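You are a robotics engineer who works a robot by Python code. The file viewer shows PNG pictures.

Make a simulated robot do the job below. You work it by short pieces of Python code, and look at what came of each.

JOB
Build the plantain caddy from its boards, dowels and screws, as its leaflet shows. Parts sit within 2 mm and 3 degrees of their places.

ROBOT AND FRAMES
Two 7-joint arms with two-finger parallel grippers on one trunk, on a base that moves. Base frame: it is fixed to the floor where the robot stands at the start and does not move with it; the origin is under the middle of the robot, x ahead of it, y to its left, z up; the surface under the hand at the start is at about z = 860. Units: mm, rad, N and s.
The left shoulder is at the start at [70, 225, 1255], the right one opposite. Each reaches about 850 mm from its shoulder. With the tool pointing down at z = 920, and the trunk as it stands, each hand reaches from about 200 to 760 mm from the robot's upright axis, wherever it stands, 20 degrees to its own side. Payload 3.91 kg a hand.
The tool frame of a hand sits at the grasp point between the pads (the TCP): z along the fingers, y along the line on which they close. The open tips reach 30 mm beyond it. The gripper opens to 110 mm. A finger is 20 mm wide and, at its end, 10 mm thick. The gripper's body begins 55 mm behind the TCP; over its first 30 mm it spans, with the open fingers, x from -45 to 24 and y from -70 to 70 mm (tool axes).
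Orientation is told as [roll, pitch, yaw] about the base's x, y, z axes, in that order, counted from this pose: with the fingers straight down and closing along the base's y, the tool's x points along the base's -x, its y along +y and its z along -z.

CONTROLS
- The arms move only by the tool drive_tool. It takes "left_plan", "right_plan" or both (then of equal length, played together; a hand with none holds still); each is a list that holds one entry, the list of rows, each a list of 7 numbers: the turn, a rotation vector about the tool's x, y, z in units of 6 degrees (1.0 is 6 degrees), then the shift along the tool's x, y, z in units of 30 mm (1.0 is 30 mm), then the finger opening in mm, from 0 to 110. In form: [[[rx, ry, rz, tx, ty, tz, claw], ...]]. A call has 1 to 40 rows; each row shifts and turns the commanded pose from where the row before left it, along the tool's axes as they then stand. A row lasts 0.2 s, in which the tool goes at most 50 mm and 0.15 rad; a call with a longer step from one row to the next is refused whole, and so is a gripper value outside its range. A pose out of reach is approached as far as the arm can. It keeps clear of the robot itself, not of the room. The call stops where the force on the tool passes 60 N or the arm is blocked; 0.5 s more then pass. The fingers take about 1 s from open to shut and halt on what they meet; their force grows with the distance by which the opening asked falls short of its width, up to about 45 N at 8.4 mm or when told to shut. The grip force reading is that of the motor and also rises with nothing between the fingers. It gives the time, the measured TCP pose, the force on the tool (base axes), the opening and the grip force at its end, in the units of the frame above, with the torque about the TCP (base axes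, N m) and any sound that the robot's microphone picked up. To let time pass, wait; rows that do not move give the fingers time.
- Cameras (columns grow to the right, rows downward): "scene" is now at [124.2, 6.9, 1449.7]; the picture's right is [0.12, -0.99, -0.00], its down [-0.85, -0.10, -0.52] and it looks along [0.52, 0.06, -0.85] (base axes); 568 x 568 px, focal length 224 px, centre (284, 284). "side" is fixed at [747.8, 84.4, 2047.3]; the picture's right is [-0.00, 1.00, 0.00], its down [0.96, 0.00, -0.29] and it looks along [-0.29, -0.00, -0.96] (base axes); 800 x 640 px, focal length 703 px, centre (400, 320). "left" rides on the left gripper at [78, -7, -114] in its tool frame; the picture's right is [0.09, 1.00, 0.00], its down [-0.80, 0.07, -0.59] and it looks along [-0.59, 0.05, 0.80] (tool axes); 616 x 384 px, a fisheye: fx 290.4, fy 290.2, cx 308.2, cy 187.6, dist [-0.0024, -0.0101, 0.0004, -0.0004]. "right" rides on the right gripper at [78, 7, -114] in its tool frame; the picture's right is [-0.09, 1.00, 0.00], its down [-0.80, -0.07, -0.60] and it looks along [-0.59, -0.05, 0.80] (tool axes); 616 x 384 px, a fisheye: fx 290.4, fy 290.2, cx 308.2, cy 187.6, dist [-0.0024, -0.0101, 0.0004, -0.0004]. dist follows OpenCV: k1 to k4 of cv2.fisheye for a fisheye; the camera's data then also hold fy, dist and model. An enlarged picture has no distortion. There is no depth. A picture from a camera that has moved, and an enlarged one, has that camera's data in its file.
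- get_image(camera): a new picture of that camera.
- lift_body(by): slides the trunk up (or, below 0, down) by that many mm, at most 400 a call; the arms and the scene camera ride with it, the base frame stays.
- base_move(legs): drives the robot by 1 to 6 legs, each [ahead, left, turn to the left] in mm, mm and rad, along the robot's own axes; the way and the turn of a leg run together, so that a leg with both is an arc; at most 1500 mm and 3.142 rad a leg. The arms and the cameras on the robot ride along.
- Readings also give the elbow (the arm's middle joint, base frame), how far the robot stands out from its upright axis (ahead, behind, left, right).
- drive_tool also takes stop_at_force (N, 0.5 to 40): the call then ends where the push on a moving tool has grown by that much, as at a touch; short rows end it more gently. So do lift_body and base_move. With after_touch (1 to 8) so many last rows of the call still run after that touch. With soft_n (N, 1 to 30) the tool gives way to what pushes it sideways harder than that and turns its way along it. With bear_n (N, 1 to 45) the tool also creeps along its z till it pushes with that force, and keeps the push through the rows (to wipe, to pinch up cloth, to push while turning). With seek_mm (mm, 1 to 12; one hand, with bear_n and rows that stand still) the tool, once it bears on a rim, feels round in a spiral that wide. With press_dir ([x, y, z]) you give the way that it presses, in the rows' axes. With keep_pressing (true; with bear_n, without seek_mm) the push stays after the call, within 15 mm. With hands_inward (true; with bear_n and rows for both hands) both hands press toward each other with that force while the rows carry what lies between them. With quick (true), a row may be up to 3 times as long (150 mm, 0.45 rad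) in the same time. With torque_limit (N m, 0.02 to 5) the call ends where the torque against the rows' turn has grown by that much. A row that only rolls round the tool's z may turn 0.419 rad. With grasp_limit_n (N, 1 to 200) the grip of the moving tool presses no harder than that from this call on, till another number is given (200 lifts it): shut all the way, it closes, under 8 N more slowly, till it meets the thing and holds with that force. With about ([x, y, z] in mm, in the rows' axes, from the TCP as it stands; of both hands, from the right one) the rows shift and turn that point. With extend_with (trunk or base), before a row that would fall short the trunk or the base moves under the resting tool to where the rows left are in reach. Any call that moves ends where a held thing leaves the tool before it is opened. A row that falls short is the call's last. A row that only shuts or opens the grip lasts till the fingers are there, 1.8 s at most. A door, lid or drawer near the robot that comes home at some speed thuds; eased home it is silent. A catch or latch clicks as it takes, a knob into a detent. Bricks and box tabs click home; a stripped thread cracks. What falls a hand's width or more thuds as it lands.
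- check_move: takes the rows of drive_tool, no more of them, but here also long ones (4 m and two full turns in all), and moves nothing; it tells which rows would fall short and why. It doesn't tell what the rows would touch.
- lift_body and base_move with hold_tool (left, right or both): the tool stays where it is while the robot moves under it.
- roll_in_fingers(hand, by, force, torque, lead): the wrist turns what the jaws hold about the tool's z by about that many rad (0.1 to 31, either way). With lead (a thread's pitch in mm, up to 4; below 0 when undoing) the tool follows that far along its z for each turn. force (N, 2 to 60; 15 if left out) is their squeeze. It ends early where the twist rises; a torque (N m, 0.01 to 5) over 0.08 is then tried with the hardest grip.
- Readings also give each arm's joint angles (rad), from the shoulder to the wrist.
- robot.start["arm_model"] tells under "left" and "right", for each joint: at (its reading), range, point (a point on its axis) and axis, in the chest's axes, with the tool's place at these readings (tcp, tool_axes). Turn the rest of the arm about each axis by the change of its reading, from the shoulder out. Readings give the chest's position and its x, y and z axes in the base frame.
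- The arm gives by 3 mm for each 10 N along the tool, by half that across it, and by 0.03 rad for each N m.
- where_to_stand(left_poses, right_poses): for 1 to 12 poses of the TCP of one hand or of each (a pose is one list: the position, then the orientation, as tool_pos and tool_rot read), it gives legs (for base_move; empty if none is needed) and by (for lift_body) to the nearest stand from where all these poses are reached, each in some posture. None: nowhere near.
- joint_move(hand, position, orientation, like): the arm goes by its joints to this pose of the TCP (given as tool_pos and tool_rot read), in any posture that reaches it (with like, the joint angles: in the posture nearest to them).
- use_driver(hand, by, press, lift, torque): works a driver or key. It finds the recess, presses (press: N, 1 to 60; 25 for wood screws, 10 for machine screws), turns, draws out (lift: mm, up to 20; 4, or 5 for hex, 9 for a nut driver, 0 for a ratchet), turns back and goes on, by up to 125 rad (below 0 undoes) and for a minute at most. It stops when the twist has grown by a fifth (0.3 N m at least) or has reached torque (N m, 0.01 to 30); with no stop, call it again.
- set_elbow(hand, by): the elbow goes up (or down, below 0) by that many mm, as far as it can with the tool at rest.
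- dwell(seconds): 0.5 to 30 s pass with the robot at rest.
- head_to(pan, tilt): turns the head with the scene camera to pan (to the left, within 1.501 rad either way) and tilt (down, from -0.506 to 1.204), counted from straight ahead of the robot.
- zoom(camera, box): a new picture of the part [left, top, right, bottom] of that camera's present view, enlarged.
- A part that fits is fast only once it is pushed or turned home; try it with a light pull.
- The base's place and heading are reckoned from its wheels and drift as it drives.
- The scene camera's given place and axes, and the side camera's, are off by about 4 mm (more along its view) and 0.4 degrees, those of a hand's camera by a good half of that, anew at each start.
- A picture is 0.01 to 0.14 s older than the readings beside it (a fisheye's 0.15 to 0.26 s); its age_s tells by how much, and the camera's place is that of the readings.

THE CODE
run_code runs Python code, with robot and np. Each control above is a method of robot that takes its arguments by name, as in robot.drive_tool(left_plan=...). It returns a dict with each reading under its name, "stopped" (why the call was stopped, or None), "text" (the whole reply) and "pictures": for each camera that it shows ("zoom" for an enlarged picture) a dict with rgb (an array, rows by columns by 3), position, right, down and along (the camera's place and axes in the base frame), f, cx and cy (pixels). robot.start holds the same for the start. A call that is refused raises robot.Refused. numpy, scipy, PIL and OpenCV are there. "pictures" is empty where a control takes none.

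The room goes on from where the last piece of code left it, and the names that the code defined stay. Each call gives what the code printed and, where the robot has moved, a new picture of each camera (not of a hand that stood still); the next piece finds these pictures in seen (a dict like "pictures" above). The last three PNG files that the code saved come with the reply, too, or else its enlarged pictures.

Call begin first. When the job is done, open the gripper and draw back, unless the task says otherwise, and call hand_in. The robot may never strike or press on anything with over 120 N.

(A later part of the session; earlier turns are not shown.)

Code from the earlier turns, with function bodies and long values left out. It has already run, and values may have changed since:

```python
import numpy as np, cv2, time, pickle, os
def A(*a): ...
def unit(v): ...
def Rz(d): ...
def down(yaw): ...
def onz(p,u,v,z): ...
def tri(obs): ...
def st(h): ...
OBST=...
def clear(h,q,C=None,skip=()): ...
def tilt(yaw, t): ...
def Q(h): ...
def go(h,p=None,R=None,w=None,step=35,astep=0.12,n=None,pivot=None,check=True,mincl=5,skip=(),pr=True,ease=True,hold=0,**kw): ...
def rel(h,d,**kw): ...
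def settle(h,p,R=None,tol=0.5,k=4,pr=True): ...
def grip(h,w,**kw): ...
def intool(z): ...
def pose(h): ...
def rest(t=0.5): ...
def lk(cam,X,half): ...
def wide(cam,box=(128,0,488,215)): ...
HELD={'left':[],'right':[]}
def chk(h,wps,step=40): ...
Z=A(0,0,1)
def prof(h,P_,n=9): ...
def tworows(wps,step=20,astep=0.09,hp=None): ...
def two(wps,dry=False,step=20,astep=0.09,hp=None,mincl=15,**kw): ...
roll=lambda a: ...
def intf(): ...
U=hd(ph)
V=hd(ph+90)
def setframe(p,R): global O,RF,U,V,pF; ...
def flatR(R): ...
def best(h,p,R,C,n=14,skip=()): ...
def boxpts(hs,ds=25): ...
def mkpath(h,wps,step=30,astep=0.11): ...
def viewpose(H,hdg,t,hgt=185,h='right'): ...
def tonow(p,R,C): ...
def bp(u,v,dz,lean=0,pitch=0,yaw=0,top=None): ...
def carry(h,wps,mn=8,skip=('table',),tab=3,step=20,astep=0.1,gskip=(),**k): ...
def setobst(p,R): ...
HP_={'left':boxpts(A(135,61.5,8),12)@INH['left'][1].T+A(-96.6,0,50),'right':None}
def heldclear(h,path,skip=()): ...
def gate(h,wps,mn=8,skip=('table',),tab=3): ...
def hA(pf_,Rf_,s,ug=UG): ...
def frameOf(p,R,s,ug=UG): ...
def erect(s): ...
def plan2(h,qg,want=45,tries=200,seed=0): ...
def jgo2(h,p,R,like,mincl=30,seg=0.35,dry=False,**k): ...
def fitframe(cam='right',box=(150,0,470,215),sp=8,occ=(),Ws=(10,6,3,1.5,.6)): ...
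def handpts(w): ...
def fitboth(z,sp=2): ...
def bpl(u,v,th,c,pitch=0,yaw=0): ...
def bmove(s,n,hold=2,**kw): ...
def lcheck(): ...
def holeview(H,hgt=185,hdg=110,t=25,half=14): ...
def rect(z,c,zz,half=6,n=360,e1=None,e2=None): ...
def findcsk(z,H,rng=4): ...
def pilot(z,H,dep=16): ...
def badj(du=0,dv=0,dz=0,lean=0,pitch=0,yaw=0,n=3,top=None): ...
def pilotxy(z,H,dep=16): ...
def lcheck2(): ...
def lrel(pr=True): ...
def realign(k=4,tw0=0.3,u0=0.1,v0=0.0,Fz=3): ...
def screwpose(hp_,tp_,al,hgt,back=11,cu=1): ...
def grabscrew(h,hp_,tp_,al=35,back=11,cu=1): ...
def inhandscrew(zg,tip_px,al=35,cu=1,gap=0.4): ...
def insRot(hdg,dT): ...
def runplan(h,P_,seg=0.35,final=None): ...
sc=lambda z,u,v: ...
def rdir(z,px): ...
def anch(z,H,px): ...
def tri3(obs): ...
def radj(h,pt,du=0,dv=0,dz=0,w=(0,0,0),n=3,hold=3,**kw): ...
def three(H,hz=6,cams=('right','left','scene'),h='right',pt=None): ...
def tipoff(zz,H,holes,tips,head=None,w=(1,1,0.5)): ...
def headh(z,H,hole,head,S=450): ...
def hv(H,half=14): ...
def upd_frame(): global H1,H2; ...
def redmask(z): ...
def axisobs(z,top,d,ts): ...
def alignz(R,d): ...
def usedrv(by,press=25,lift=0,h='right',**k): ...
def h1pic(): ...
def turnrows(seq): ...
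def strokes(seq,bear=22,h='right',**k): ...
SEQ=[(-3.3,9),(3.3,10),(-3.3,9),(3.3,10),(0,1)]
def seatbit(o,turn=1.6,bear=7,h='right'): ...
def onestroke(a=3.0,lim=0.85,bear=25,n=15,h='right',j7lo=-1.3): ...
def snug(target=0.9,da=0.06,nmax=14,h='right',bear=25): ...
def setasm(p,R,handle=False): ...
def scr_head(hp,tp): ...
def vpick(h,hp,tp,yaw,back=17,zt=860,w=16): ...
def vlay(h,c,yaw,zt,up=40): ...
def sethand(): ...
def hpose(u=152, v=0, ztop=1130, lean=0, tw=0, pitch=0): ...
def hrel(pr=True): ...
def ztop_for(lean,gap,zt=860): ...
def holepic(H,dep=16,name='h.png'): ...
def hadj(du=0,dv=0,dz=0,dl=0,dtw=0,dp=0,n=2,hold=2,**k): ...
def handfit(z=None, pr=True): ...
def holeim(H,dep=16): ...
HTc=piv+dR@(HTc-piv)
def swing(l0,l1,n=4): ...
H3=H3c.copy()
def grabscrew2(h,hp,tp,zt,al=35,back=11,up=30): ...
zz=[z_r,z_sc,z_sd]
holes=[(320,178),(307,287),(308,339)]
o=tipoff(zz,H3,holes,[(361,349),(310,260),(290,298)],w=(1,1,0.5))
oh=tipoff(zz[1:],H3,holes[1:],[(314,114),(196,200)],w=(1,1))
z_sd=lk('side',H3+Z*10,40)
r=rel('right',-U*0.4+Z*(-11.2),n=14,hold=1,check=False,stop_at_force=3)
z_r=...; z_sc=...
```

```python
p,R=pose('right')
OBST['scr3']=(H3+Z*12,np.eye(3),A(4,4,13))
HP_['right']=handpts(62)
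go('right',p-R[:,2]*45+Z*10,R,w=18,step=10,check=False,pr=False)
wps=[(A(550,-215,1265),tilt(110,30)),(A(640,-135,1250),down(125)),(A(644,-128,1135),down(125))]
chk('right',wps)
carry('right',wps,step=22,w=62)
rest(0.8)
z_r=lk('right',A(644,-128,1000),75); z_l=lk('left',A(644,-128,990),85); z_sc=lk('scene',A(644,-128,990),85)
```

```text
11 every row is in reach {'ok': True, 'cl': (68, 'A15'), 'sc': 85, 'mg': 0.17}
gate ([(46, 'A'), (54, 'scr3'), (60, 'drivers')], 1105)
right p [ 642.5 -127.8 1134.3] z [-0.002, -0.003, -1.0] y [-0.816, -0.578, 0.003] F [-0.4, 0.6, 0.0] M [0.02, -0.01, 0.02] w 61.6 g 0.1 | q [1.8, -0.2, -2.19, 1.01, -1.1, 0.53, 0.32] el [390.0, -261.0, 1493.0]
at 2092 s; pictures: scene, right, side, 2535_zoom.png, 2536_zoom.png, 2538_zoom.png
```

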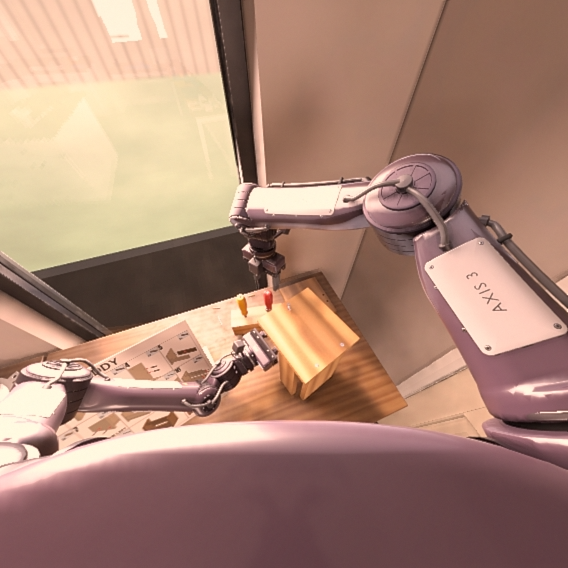

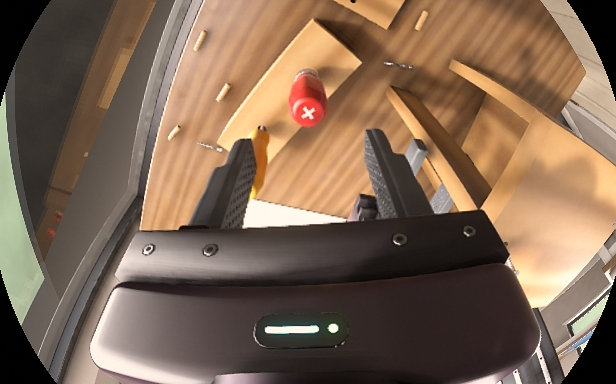

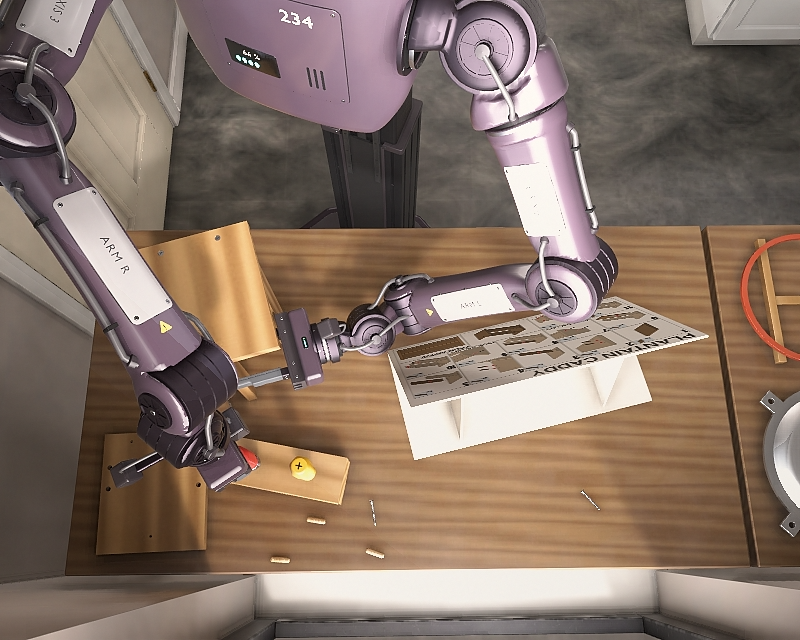

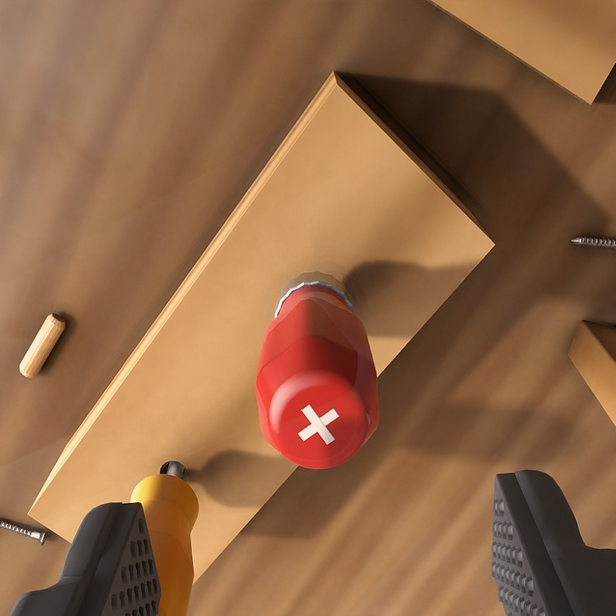

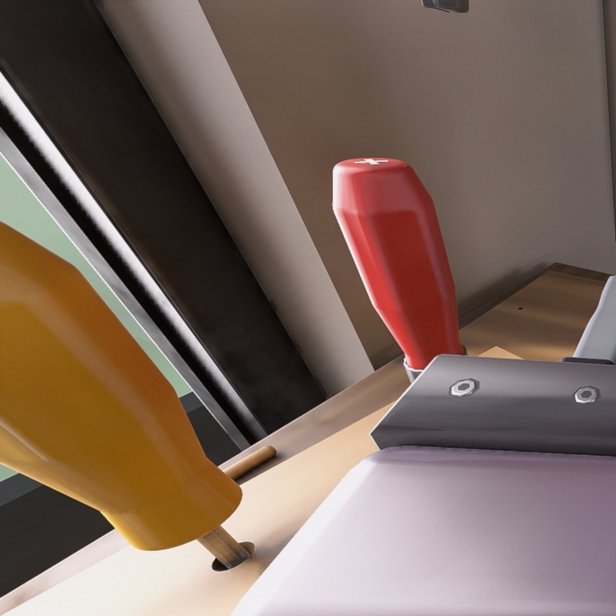

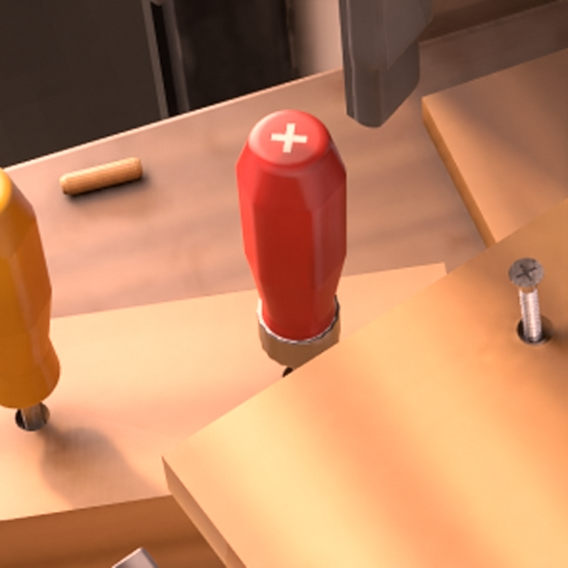

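```python
T_=tri([(z_r,319,425),(z_l,371,161)]) if True else None
print(T_)
Tt=T_[0] if isinstance(T_,tuple) else T_
for zc_ in (945,950,955): print(zc_,onz(z_r,314.5,320,zc_).round(1), np.linalg.norm(onz(z_r,276,320,zc_)-onz(z_r,353,318,zc_)).round(1))
cor=[onz(z_r,*px,926) for px in [(337,71),(495,244),(33,513)]]; print(np.round(cor,1))
print('yellow hole',onz(z_r,173,469,926).round(1))
zc2=lk('right',A(645,-128,950),22)
```

```text
(array([ 643.94, -129.04, 1055.82]), array([0.69, 0.69]))
945 [ 640.8 -122.8  945. ] 25.8
950 [ 641.5 -124.   950. ] 25.3
955 [ 642.2 -125.2  955. ] 24.9
[[ 669.3 -185.7  926. ]
 [ 597.8 -170.7  926. ]
 [ 698.8    5.   926. ]]
yellow hole [657.7 -41.1 926. ]
at 2092 s; pictures: 2540_zoom.png
```

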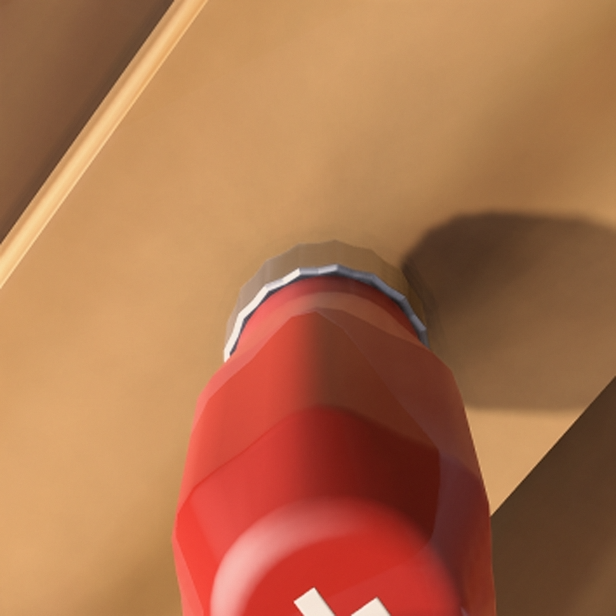

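```python
RH0=A(642.7,-125.0,926); ax=unit(Tt-RH0); print(ax)
Rd=alignz(down(125),-ax); print(Rd.round(3))
pg=Tt-ax*53.3; print(pg)
go('right',pg+ax*90,Rd,w=52,step=15,hold=1,check=False,pr=False)
settle('right',pg+ax*45,Rd)
go('right',pg,Rd,w=52,n=15,hold=2,check=False,stop_at_force=3)
rest(0.5)
print(clear('right',Q('right')))
z_l=lk('left',A(644,-128,1000),85)
```

```text
[ 0.01 -0.03  1.  ]
[[ 0.57 -0.82 -0.01]
 [-0.82 -0.57  0.03]
 [-0.03 -0.01 -1.  ]]
[ 643.43 -127.38 1002.55]
right p [ 643.7 -128.6 1046.9] z [-0.01, 0.032, -0.999] y [-0.819, -0.574, -0.01] F [0.3, 0.0, -0.4] M [0.02, 0.02, 0.0] w 51.3 g 0.0 | q [1.56, -0.23, -2.2, 0.83, -1.05, 0.43, 0.22] el [395.0, -252.0, 1425.0] 
right p [ 643.4 -126.6 1003.9] z [-0.01, 0.032, -0.999] y [-0.819, -0.574, -0.01] F [0.1, 0.5, -0.8] M [0.03, 0.01, 0.03] w 51.3 g 0.1 | q [1.44, -0.28, -2.21, 0.67, -1.05, 0.4, 0.15] el [389.0, -236.0, 1389.0] 
(15, 'drivers16')
at 2102 s; pictures: scene, right, side, 2548_zoom.png
```

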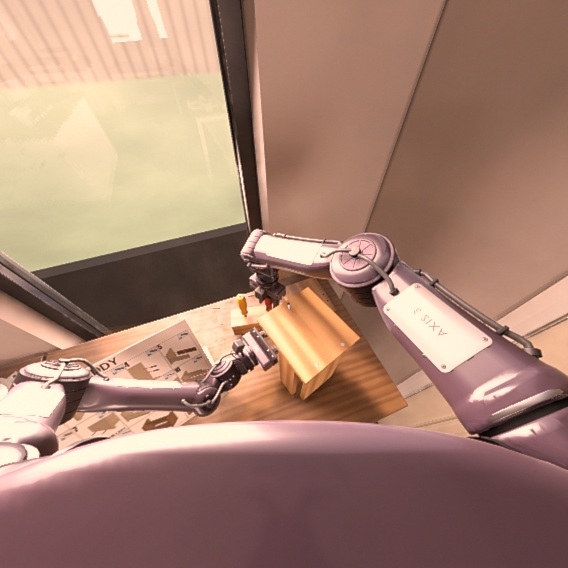

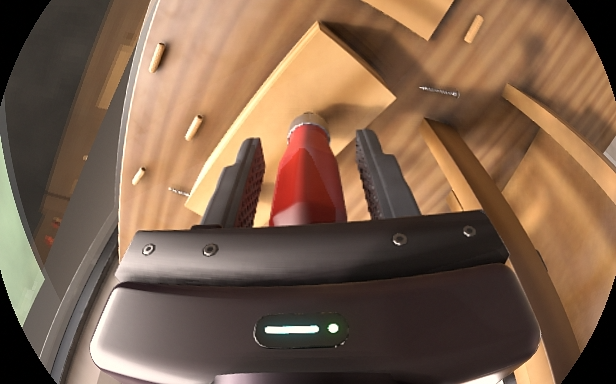

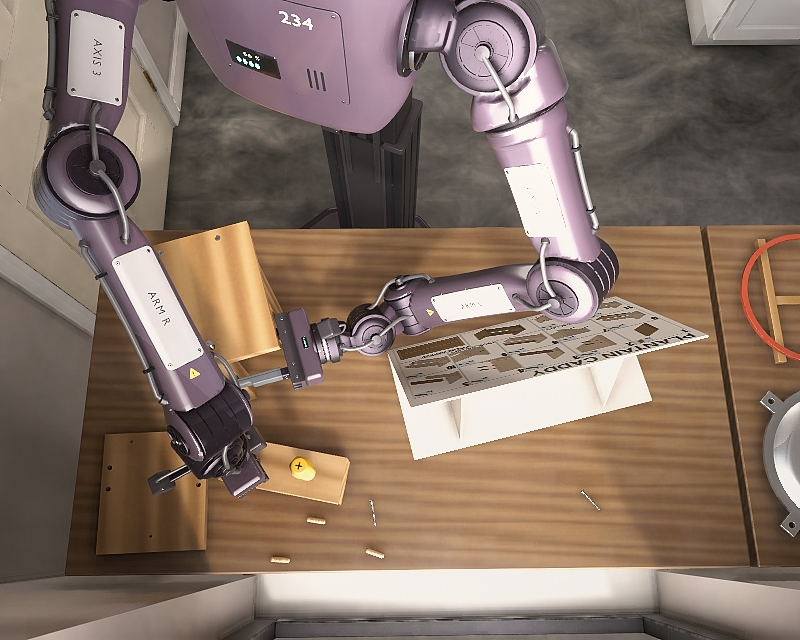

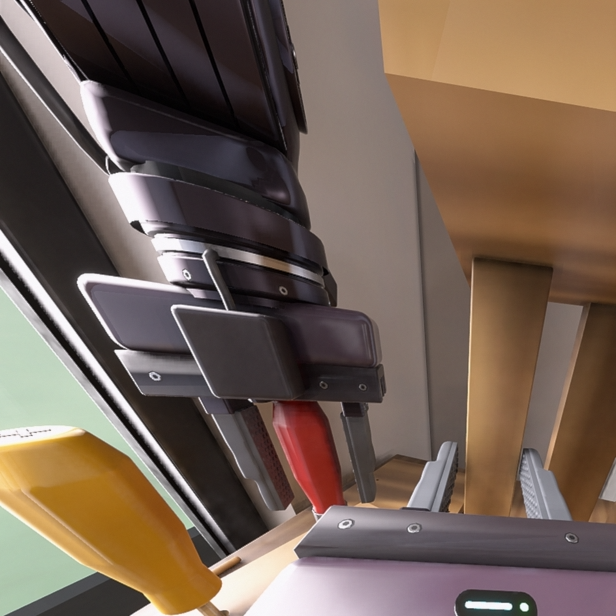

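```python
rel('right',-ax*2.2,n=3,hold=1,check=False,stop_at_force=3)
grip('right',0); st('right')
rel('right',ax*80,n=14,hold=1,check=False,stop_at_force=6)
DT=A(0,0,136)
def setdrv():
    HELD['right']=[(A(0,0,40),16),(A(0,0,65),15),(A(0,0,90),6),(A(0,0,110),6),(A(0,0,132),5)]
    HP_['right']=np.vstack([handpts(27),[A(0,0,s) for s in np.linspace(30,138,20)]])
setdrv(); OBST['drivers']=(A(657,-43,960),np.eye(3),A(22,22,100))
rest(0.5)
p,R=pose('right'); z_r=lk('right',p+R@DT,18); z_l=lk('left',p+R@DT,25)
```

```text
right p [ 643.1 -127.8 1001.9] z [-0.01, 0.032, -0.999] y [-0.819, -0.574, -0.01] F [-0.1, 0.6, -0.1] M [-0.02, -0.01, 0.01] w 51.3 g 0.1 | q [1.43, -0.28, -2.22, 0.66, -1.04, 0.4, 0.15] el [392.0, -236.0, 1384.0] 
right p [ 643.1 -127.6 1001.6] z [-0.008, 0.027, -1.0] y [-0.82, -0.573, -0.009] F [-1.0, -0.8, 0.5] M [-0.09, 0.03, 0.02] w 26.7 g 44.9 | q [1.43, -0.29, -2.22, 0.66, -1.05, 0.39, 0.15] el [396.0, -234.0, 1386.0] 
right p [ 643.6 -130.1 1081.7] z [-0.008, 0.029, -1.0] y [-0.82, -0.573, -0.01] F [-0.5, -0.3, -0.4] M [0.0, 0.02, -0.02] w 26.7 g 44.8 | q [1.61, -0.18, -2.08, 0.89, -1.16, 0.37, 0.19] el [396.0, -266.0, 1441.0]
at 2108 s; pictures: scene, right, side, 2554_zoom.png, 2555_zoom.png
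```

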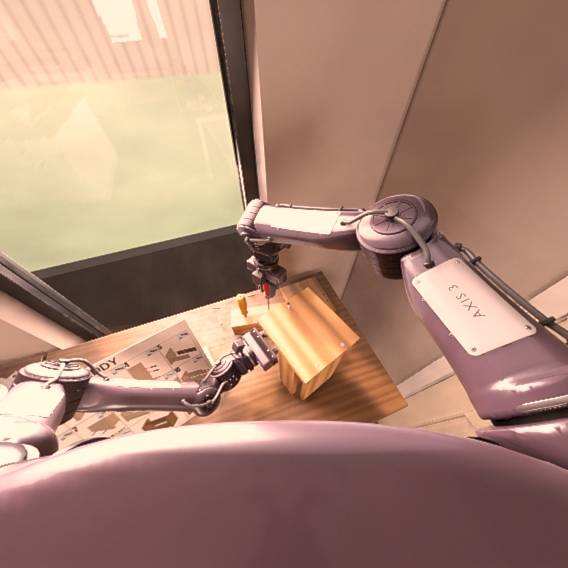

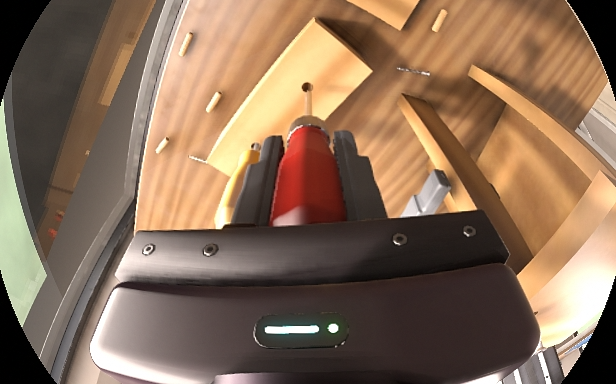

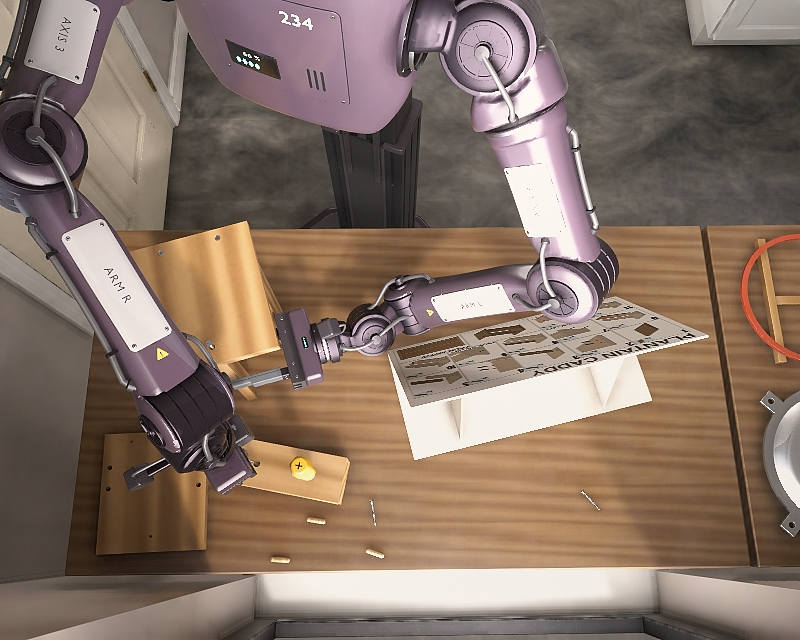

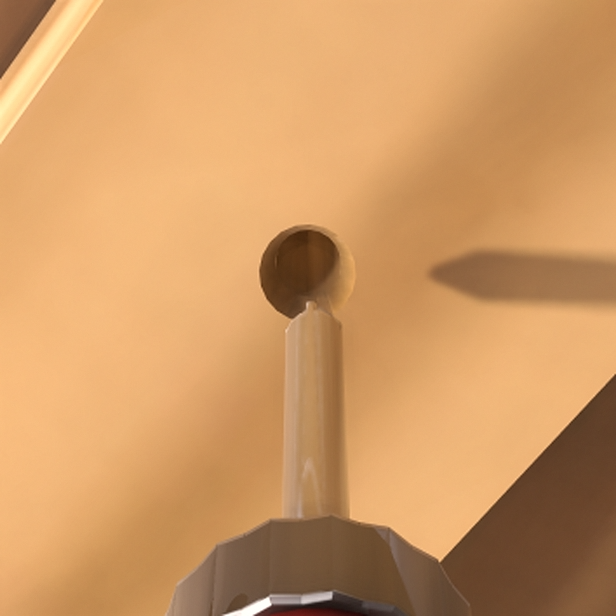

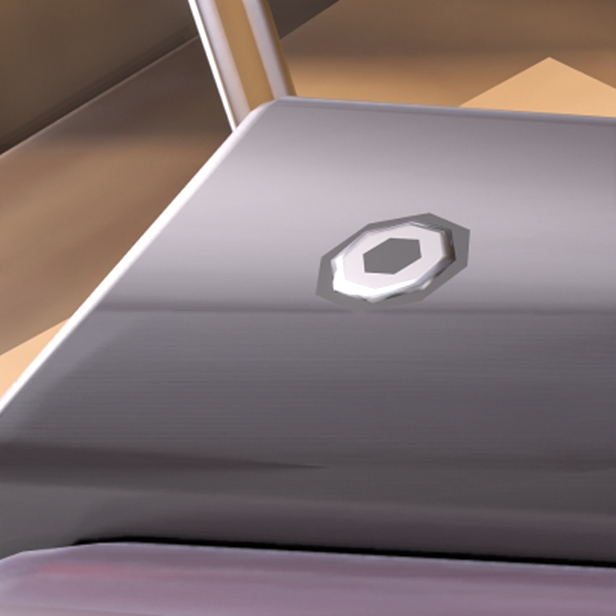

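```python
RACKH=onz(z_r,308,271,926); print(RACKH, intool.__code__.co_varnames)
hx=H3+U*1.8+V*1.2
wps=[(A(642,-129,1200),down(125)),(A(635,-132,1325),down(130)),(A(hx[0],hx[1],1335),down(170))]
chk('right',wps)
carry('right',wps,step=22)
go('right',A(hx[0],hx[1],1314),down(170),n=4,hold=2,check=False)
rest(0.5)
zw0=wide('left')
```

```text
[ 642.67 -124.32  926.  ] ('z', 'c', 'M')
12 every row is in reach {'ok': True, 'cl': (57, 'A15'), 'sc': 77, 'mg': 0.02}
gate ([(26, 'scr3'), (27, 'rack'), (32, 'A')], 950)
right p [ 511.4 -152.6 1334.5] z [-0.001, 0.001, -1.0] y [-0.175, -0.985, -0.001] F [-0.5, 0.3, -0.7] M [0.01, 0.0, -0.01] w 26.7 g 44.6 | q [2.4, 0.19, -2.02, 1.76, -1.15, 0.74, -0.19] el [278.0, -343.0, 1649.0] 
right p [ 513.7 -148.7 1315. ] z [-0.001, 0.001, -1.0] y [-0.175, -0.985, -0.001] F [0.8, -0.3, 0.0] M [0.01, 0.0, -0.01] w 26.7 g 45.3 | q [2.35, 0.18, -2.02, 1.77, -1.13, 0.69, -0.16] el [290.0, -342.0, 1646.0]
at 2117 s; pictures: scene, right, side, 2566_zoom.png
```

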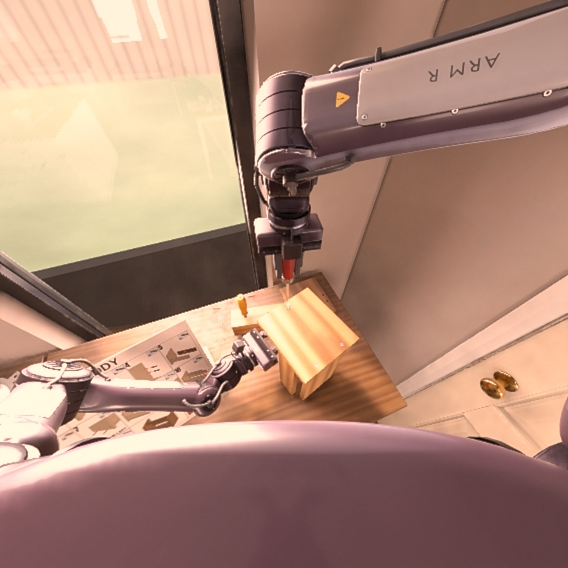

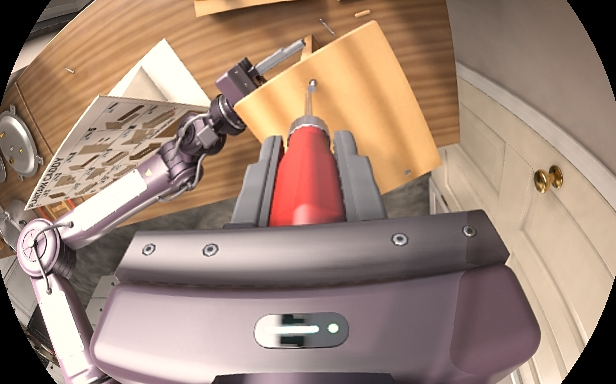

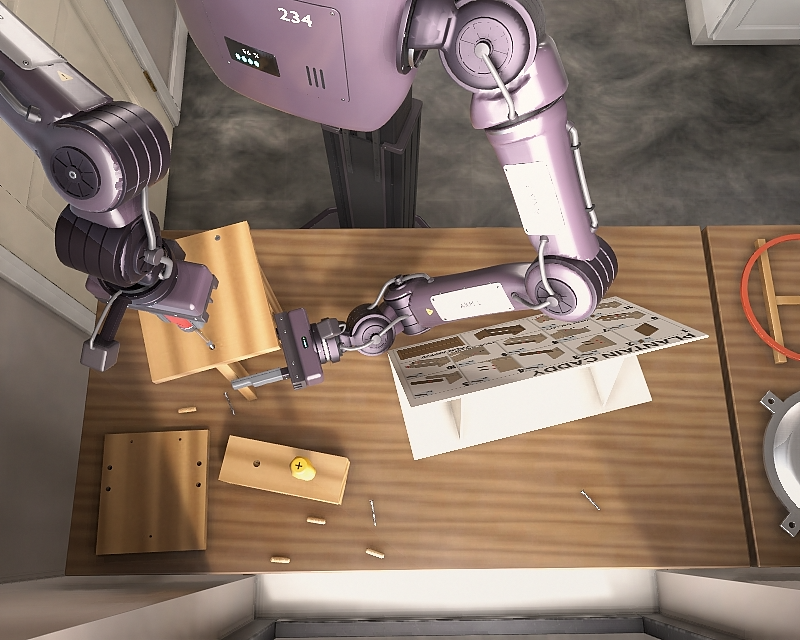

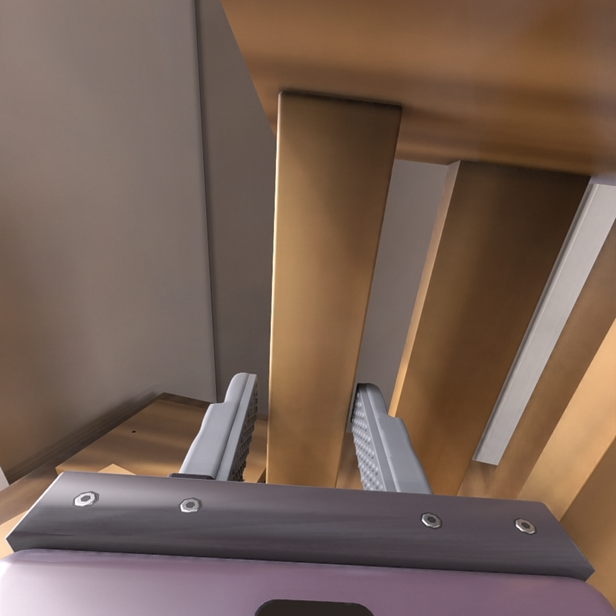

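```python
rel('left',-U*1.4-V*4,w=43,n=3,hold=2,check=False,stop_at_force=3)
grip('left',0); rest(0.6); st('left')
HTc=HTc+A(0,0,-4)
zw1=wide('left')
z_r=lk('right',H3+Z*22,15); z_sc=lk('scene',H3+Z*18,30); z_sd=lk('side',H3+Z*18,35)
```

```text
left p [ 504.7 -133.3 1028.1] z [0.309, -0.949, 0.058] y [-0.951, -0.309, 0.003] F [-0.3, 0.2, 0.0] M [0.01, -0.01, 0.02] w 43.3 g 0.0 | q [0.62, 0.67, -1.9, 1.53, 0.91, 0.28, -2.24] el [431.0, 304.0, 1238.0] 
left p [ 504.6 -133.6 1028.4] z [0.307, -0.95, 0.058] y [-0.952, -0.307, 0.005] F [-0.4, -0.2, -0.4] M [0.13, 0.02, 0.04] w 35.4 g 44.8 | q [0.62, 0.67, -1.9, 1.53, 0.91, 0.28, -2.24] el [431.0, 304.0, 1238.0]
at 2120 s; pictures: scene, left, side, 2572_zoom.png, 2574_zoom.png, 2575_zoom.png
```

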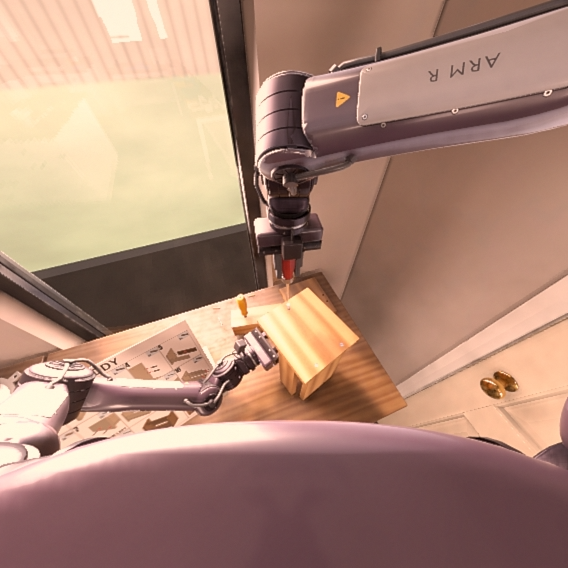

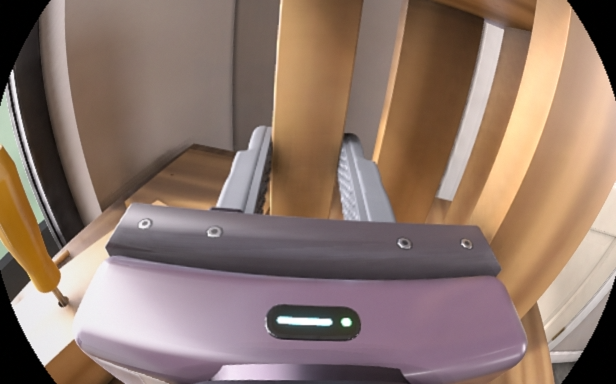

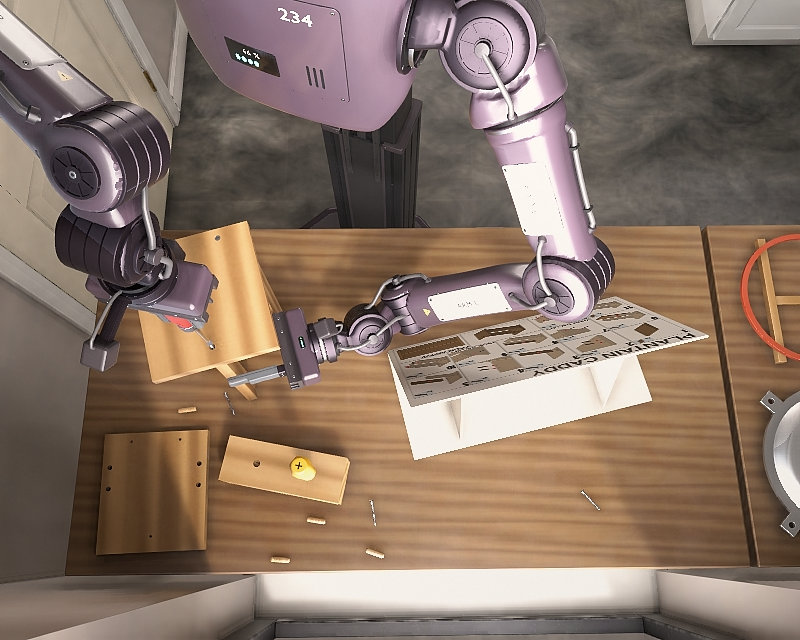

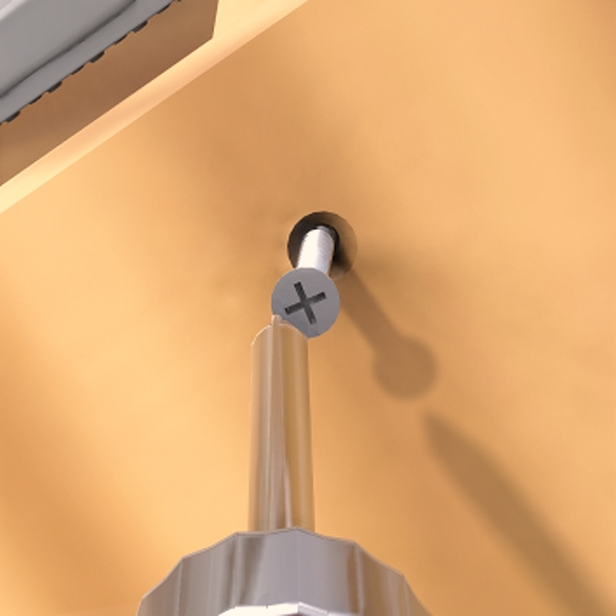

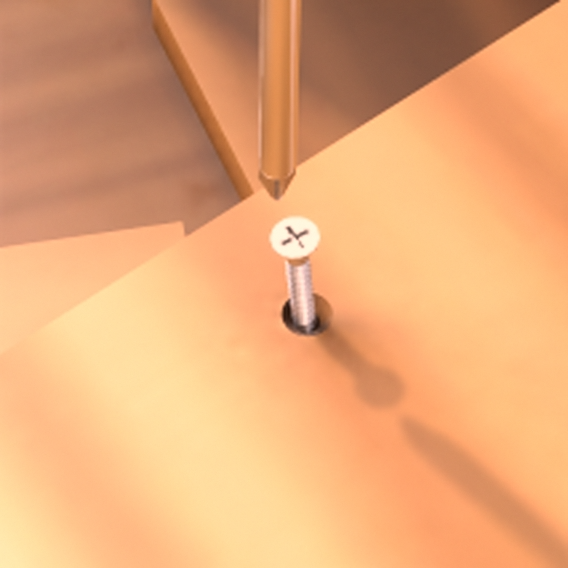

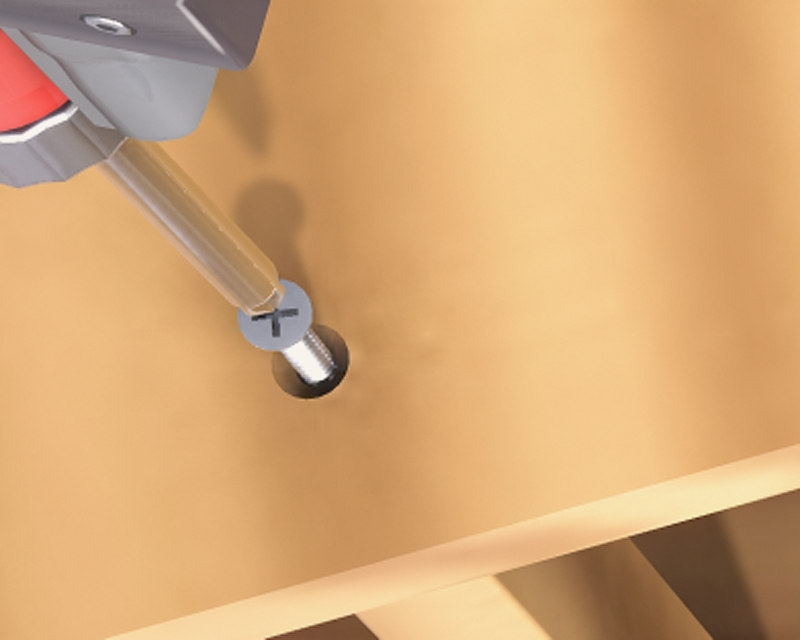

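```python
zz=[z_r,z_sc,z_sd]
oh=tipoff(zz,H3,[(322,246),(307,314),(311,361)],[(306,303),(295,237),(275,316)],w=(1,1,0.7))
o=tipoff(zz,H3+Z*22.5,[(306,303),(295,237),(275,316)],[(277,320),(276,198),(270,307)],w=(1,1,0.5))
p,R=pose('right')
go('right',p-U*o[0]-V*o[1]+Z*(2.5-o[2]),R@Rz(-21),n=6,hold=3,check=False)
rest(0.6)
z_r=lk('right',H3+Z*22,15); z_sc=lk('scene',H3+Z*18,30); z_sd=lk('side',H3+Z*18,35)
```

```text
tip [ 1.02  1.81 22.06] [0.21, 0.14, 0.44]
tip (first two) [ 1.01  1.97 21.98] [0.07, 0.07]
tip [2.39 1.99 9.49] [0.43, 0.18, 0.6]
tip (first two) [2.47 2.1  9.26] [0.28, 0.28]
right p [ 511.7 -150.2 1306.7] z [0.001, 0.001, -1.0] y [0.186, -0.983, -0.001] F [-1.0, 0.2, -1.0] M [-0.03, -0.02, -0.01] w 26.7 g 44.6 | q [2.38, 0.18, -2.07, 1.8, -1.06, 0.7, -0.5] el [284.0, -341.0, 1651.0]
at 2123 s; pictures: scene, right, side, 2579_zoom.png, 2581_zoom.png, 2582_zoom.png
```

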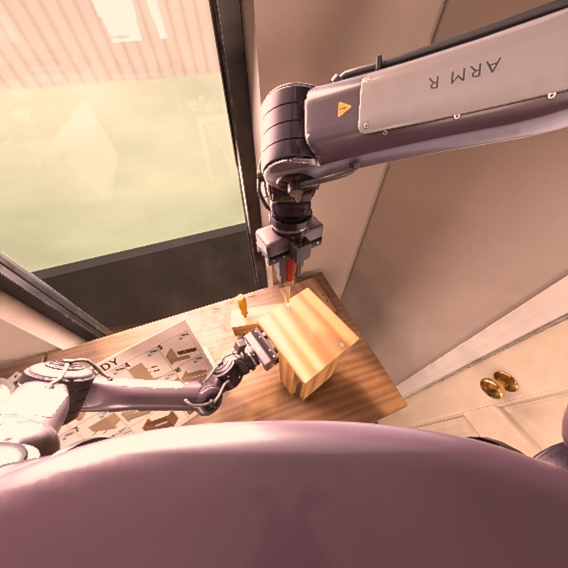

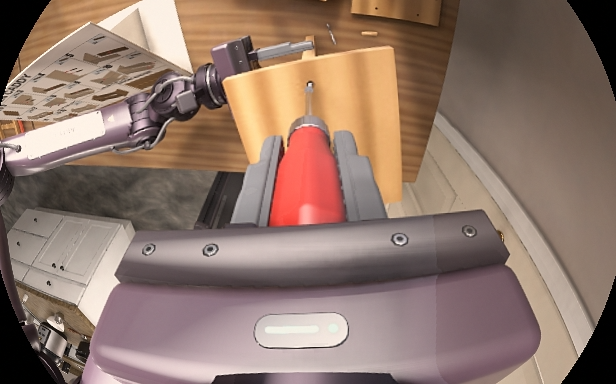

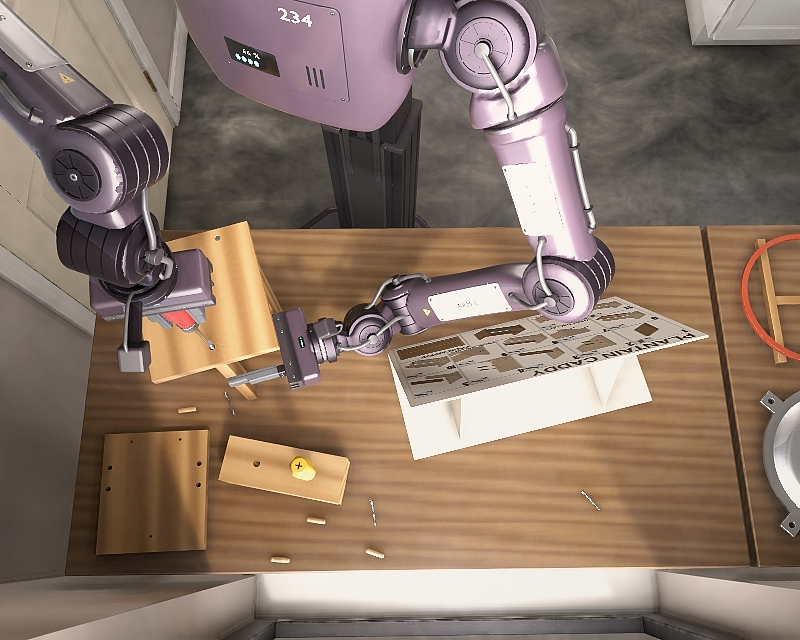

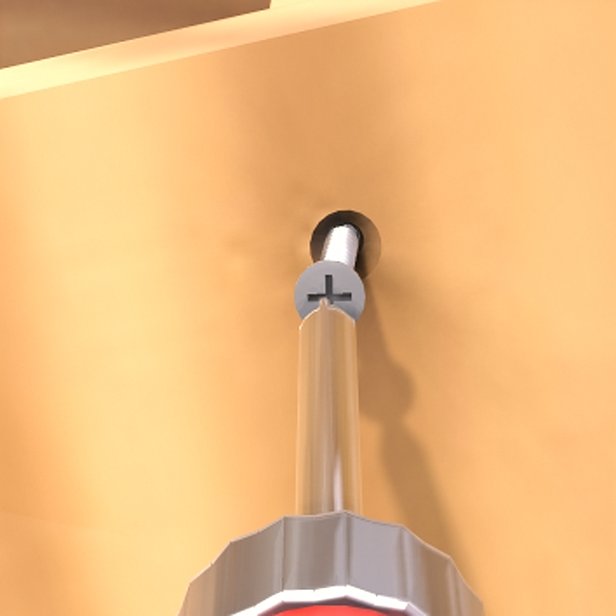

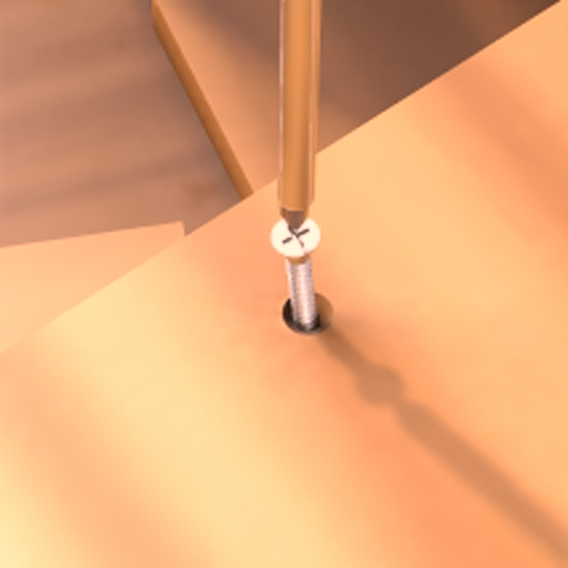

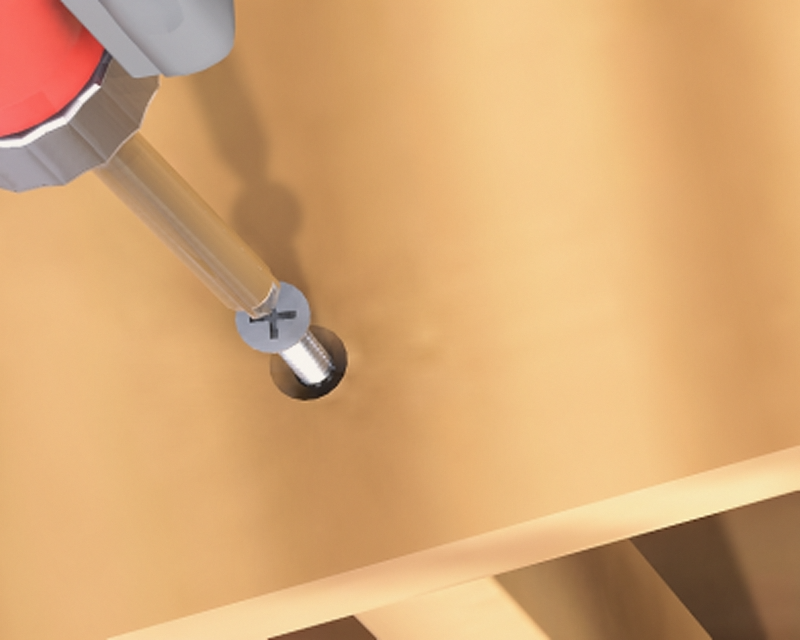

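```python
import inspect,time
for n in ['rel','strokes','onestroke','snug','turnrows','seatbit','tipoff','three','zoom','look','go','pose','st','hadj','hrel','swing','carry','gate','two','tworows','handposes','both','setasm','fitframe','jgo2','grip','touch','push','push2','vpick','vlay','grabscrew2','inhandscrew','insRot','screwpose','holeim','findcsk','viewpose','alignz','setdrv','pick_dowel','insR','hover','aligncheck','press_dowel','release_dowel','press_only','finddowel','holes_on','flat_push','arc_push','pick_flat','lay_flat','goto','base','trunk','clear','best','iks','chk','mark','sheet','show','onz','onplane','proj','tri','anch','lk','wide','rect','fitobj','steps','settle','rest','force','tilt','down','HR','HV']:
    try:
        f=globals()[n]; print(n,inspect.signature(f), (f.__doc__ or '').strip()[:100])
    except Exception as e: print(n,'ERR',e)
print(SEQ)
print(pose('right'),pose('left'))
```

```text
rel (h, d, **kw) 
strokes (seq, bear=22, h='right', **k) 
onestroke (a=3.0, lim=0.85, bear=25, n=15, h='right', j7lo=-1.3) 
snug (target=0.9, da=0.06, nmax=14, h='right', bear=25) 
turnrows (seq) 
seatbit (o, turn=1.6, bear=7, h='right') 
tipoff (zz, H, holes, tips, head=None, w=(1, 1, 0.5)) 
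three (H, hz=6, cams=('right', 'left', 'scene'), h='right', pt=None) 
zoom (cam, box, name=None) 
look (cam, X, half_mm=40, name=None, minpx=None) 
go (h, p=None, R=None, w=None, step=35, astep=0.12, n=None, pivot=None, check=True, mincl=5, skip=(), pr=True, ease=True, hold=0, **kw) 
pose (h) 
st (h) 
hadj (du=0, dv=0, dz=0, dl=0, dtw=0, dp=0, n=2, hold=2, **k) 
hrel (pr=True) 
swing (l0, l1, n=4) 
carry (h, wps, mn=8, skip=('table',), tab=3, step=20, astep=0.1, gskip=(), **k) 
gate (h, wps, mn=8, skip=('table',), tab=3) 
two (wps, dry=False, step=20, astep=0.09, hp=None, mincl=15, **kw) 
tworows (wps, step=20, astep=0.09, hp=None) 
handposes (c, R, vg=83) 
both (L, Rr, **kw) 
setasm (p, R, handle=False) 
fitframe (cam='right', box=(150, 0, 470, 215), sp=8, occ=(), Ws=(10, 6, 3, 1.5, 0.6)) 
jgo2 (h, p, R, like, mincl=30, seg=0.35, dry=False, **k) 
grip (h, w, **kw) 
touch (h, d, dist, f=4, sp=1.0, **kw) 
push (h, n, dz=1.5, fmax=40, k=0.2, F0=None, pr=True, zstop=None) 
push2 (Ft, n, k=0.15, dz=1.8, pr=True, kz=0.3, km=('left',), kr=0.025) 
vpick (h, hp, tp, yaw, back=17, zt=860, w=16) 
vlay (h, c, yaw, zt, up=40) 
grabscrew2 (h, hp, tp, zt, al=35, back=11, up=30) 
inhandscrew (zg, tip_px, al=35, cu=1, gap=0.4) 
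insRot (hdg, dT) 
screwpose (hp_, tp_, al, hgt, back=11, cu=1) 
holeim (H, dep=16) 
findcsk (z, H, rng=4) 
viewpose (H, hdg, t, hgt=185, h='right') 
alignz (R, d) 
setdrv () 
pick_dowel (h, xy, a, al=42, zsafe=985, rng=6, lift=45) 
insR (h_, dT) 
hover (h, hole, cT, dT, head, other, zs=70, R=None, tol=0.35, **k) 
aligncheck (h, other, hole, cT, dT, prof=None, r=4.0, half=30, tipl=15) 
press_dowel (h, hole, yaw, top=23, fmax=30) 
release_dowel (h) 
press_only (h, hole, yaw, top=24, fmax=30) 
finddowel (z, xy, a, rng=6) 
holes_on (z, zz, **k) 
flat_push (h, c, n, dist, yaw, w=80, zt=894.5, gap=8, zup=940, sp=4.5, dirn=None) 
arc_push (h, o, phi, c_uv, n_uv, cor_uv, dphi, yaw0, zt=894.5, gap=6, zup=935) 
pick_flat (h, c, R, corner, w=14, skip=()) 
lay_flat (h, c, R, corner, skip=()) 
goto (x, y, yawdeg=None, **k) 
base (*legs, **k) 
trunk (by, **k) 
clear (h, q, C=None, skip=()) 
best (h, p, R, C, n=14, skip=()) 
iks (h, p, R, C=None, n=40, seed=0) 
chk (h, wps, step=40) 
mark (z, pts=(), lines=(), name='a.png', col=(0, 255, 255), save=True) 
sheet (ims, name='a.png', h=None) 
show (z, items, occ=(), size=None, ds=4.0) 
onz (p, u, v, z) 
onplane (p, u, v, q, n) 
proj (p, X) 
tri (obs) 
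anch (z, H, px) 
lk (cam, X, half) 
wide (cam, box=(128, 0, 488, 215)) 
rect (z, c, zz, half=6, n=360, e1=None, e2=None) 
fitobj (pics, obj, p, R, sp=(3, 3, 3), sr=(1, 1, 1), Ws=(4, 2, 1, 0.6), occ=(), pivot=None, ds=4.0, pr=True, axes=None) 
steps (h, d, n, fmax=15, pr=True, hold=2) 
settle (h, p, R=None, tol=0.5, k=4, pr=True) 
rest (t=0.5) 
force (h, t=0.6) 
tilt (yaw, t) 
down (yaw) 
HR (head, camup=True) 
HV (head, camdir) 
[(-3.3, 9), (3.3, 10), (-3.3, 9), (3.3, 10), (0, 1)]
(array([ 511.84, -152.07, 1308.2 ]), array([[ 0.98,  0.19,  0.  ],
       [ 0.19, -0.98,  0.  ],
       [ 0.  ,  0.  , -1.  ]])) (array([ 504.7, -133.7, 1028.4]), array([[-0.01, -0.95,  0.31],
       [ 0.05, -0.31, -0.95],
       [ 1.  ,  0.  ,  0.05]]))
at 2123 s; pictures: none, as the robot has not moved
```

```python
print(H3, Q('right') if callable(Q) else None)
st('right')
try:
    zz=three(H3,hz=22)
    print(type(zz))
except Exception as e:
    import traceback; traceback.print_exc()
```

```text
[ 510.72 -151.68 1146.  ] [ 2.38  0.18 -2.07  1.8  -1.06  0.69 -0.5 ]
right p [ 511.84 -152.07 1308.2 ] z [0.0, 0.0, -1.0] y [0.185, -0.983, 0.0] F [-0.5, -0.5, -1.1] M [-0.01, 0.0, 0.0] w 26.7 g 45.1 | q [2.38, 0.18, -2.07, 1.8, -1.06, 0.7, -0.5] el [284.0, -341.0, 1651.0] 
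<class 'list'>
at 2123 s; pictures: 2584_zoom.png, 2586_zoom.png
```

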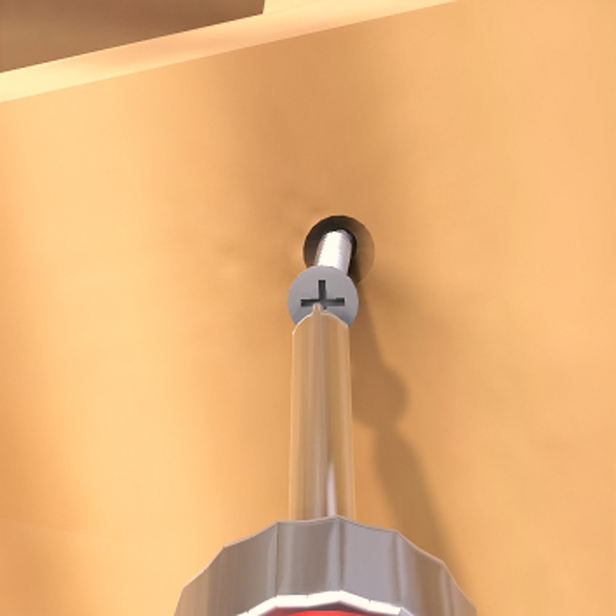

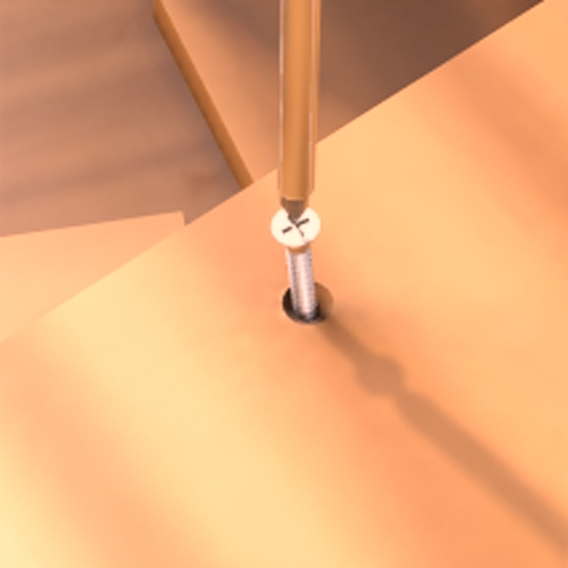

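```python
rel('right',[0,0,-7],stop_at_force=4,step=1.5)
rest(0.6); st('right'); st('left')
zz=three(H3,hz=22)
```

```text
right p [ 510.7 -150.6 1301.9] z [0.004, -0.001, -1.0] y [0.186, -0.983, 0.002] F [0.4, 0.6, 1.0] M [-0.01, -0.05, -0.03] w 26.7 g 45.4 | q [2.37, 0.18, -2.07, 1.8, -1.06, 0.68, -0.49] el [285.0, -341.0, 1649.0] 
right p [ 510.8 -150.7 1301.8] z [0.003, -0.001, -1.0] y [0.186, -0.983, 0.002] F [0.8, -0.7, 0.9] M [-0.03, -0.01, 0.02] w 26.7 g 45.2 | q [2.37, 0.18, -2.07, 1.8, -1.06, 0.68, -0.49] el [285.0, -341.0, 1649.0] 
left p [ 504.7 -133.6 1028.4] z [0.307, -0.95, 0.057] y [-0.952, -0.307, 0.005] F [1.2, -0.5, 0.4] M [-0.16, -0.1, -0.02] w 35.4 g 45.0 | q [0.62, 0.67, -1.9, 1.53, 0.91, 0.28, -2.24] el [431.0, 304.0, 1238.0]
at 2125 s; pictures: scene, right, side, 2589_zoom.png, 2591_zoom.png
```

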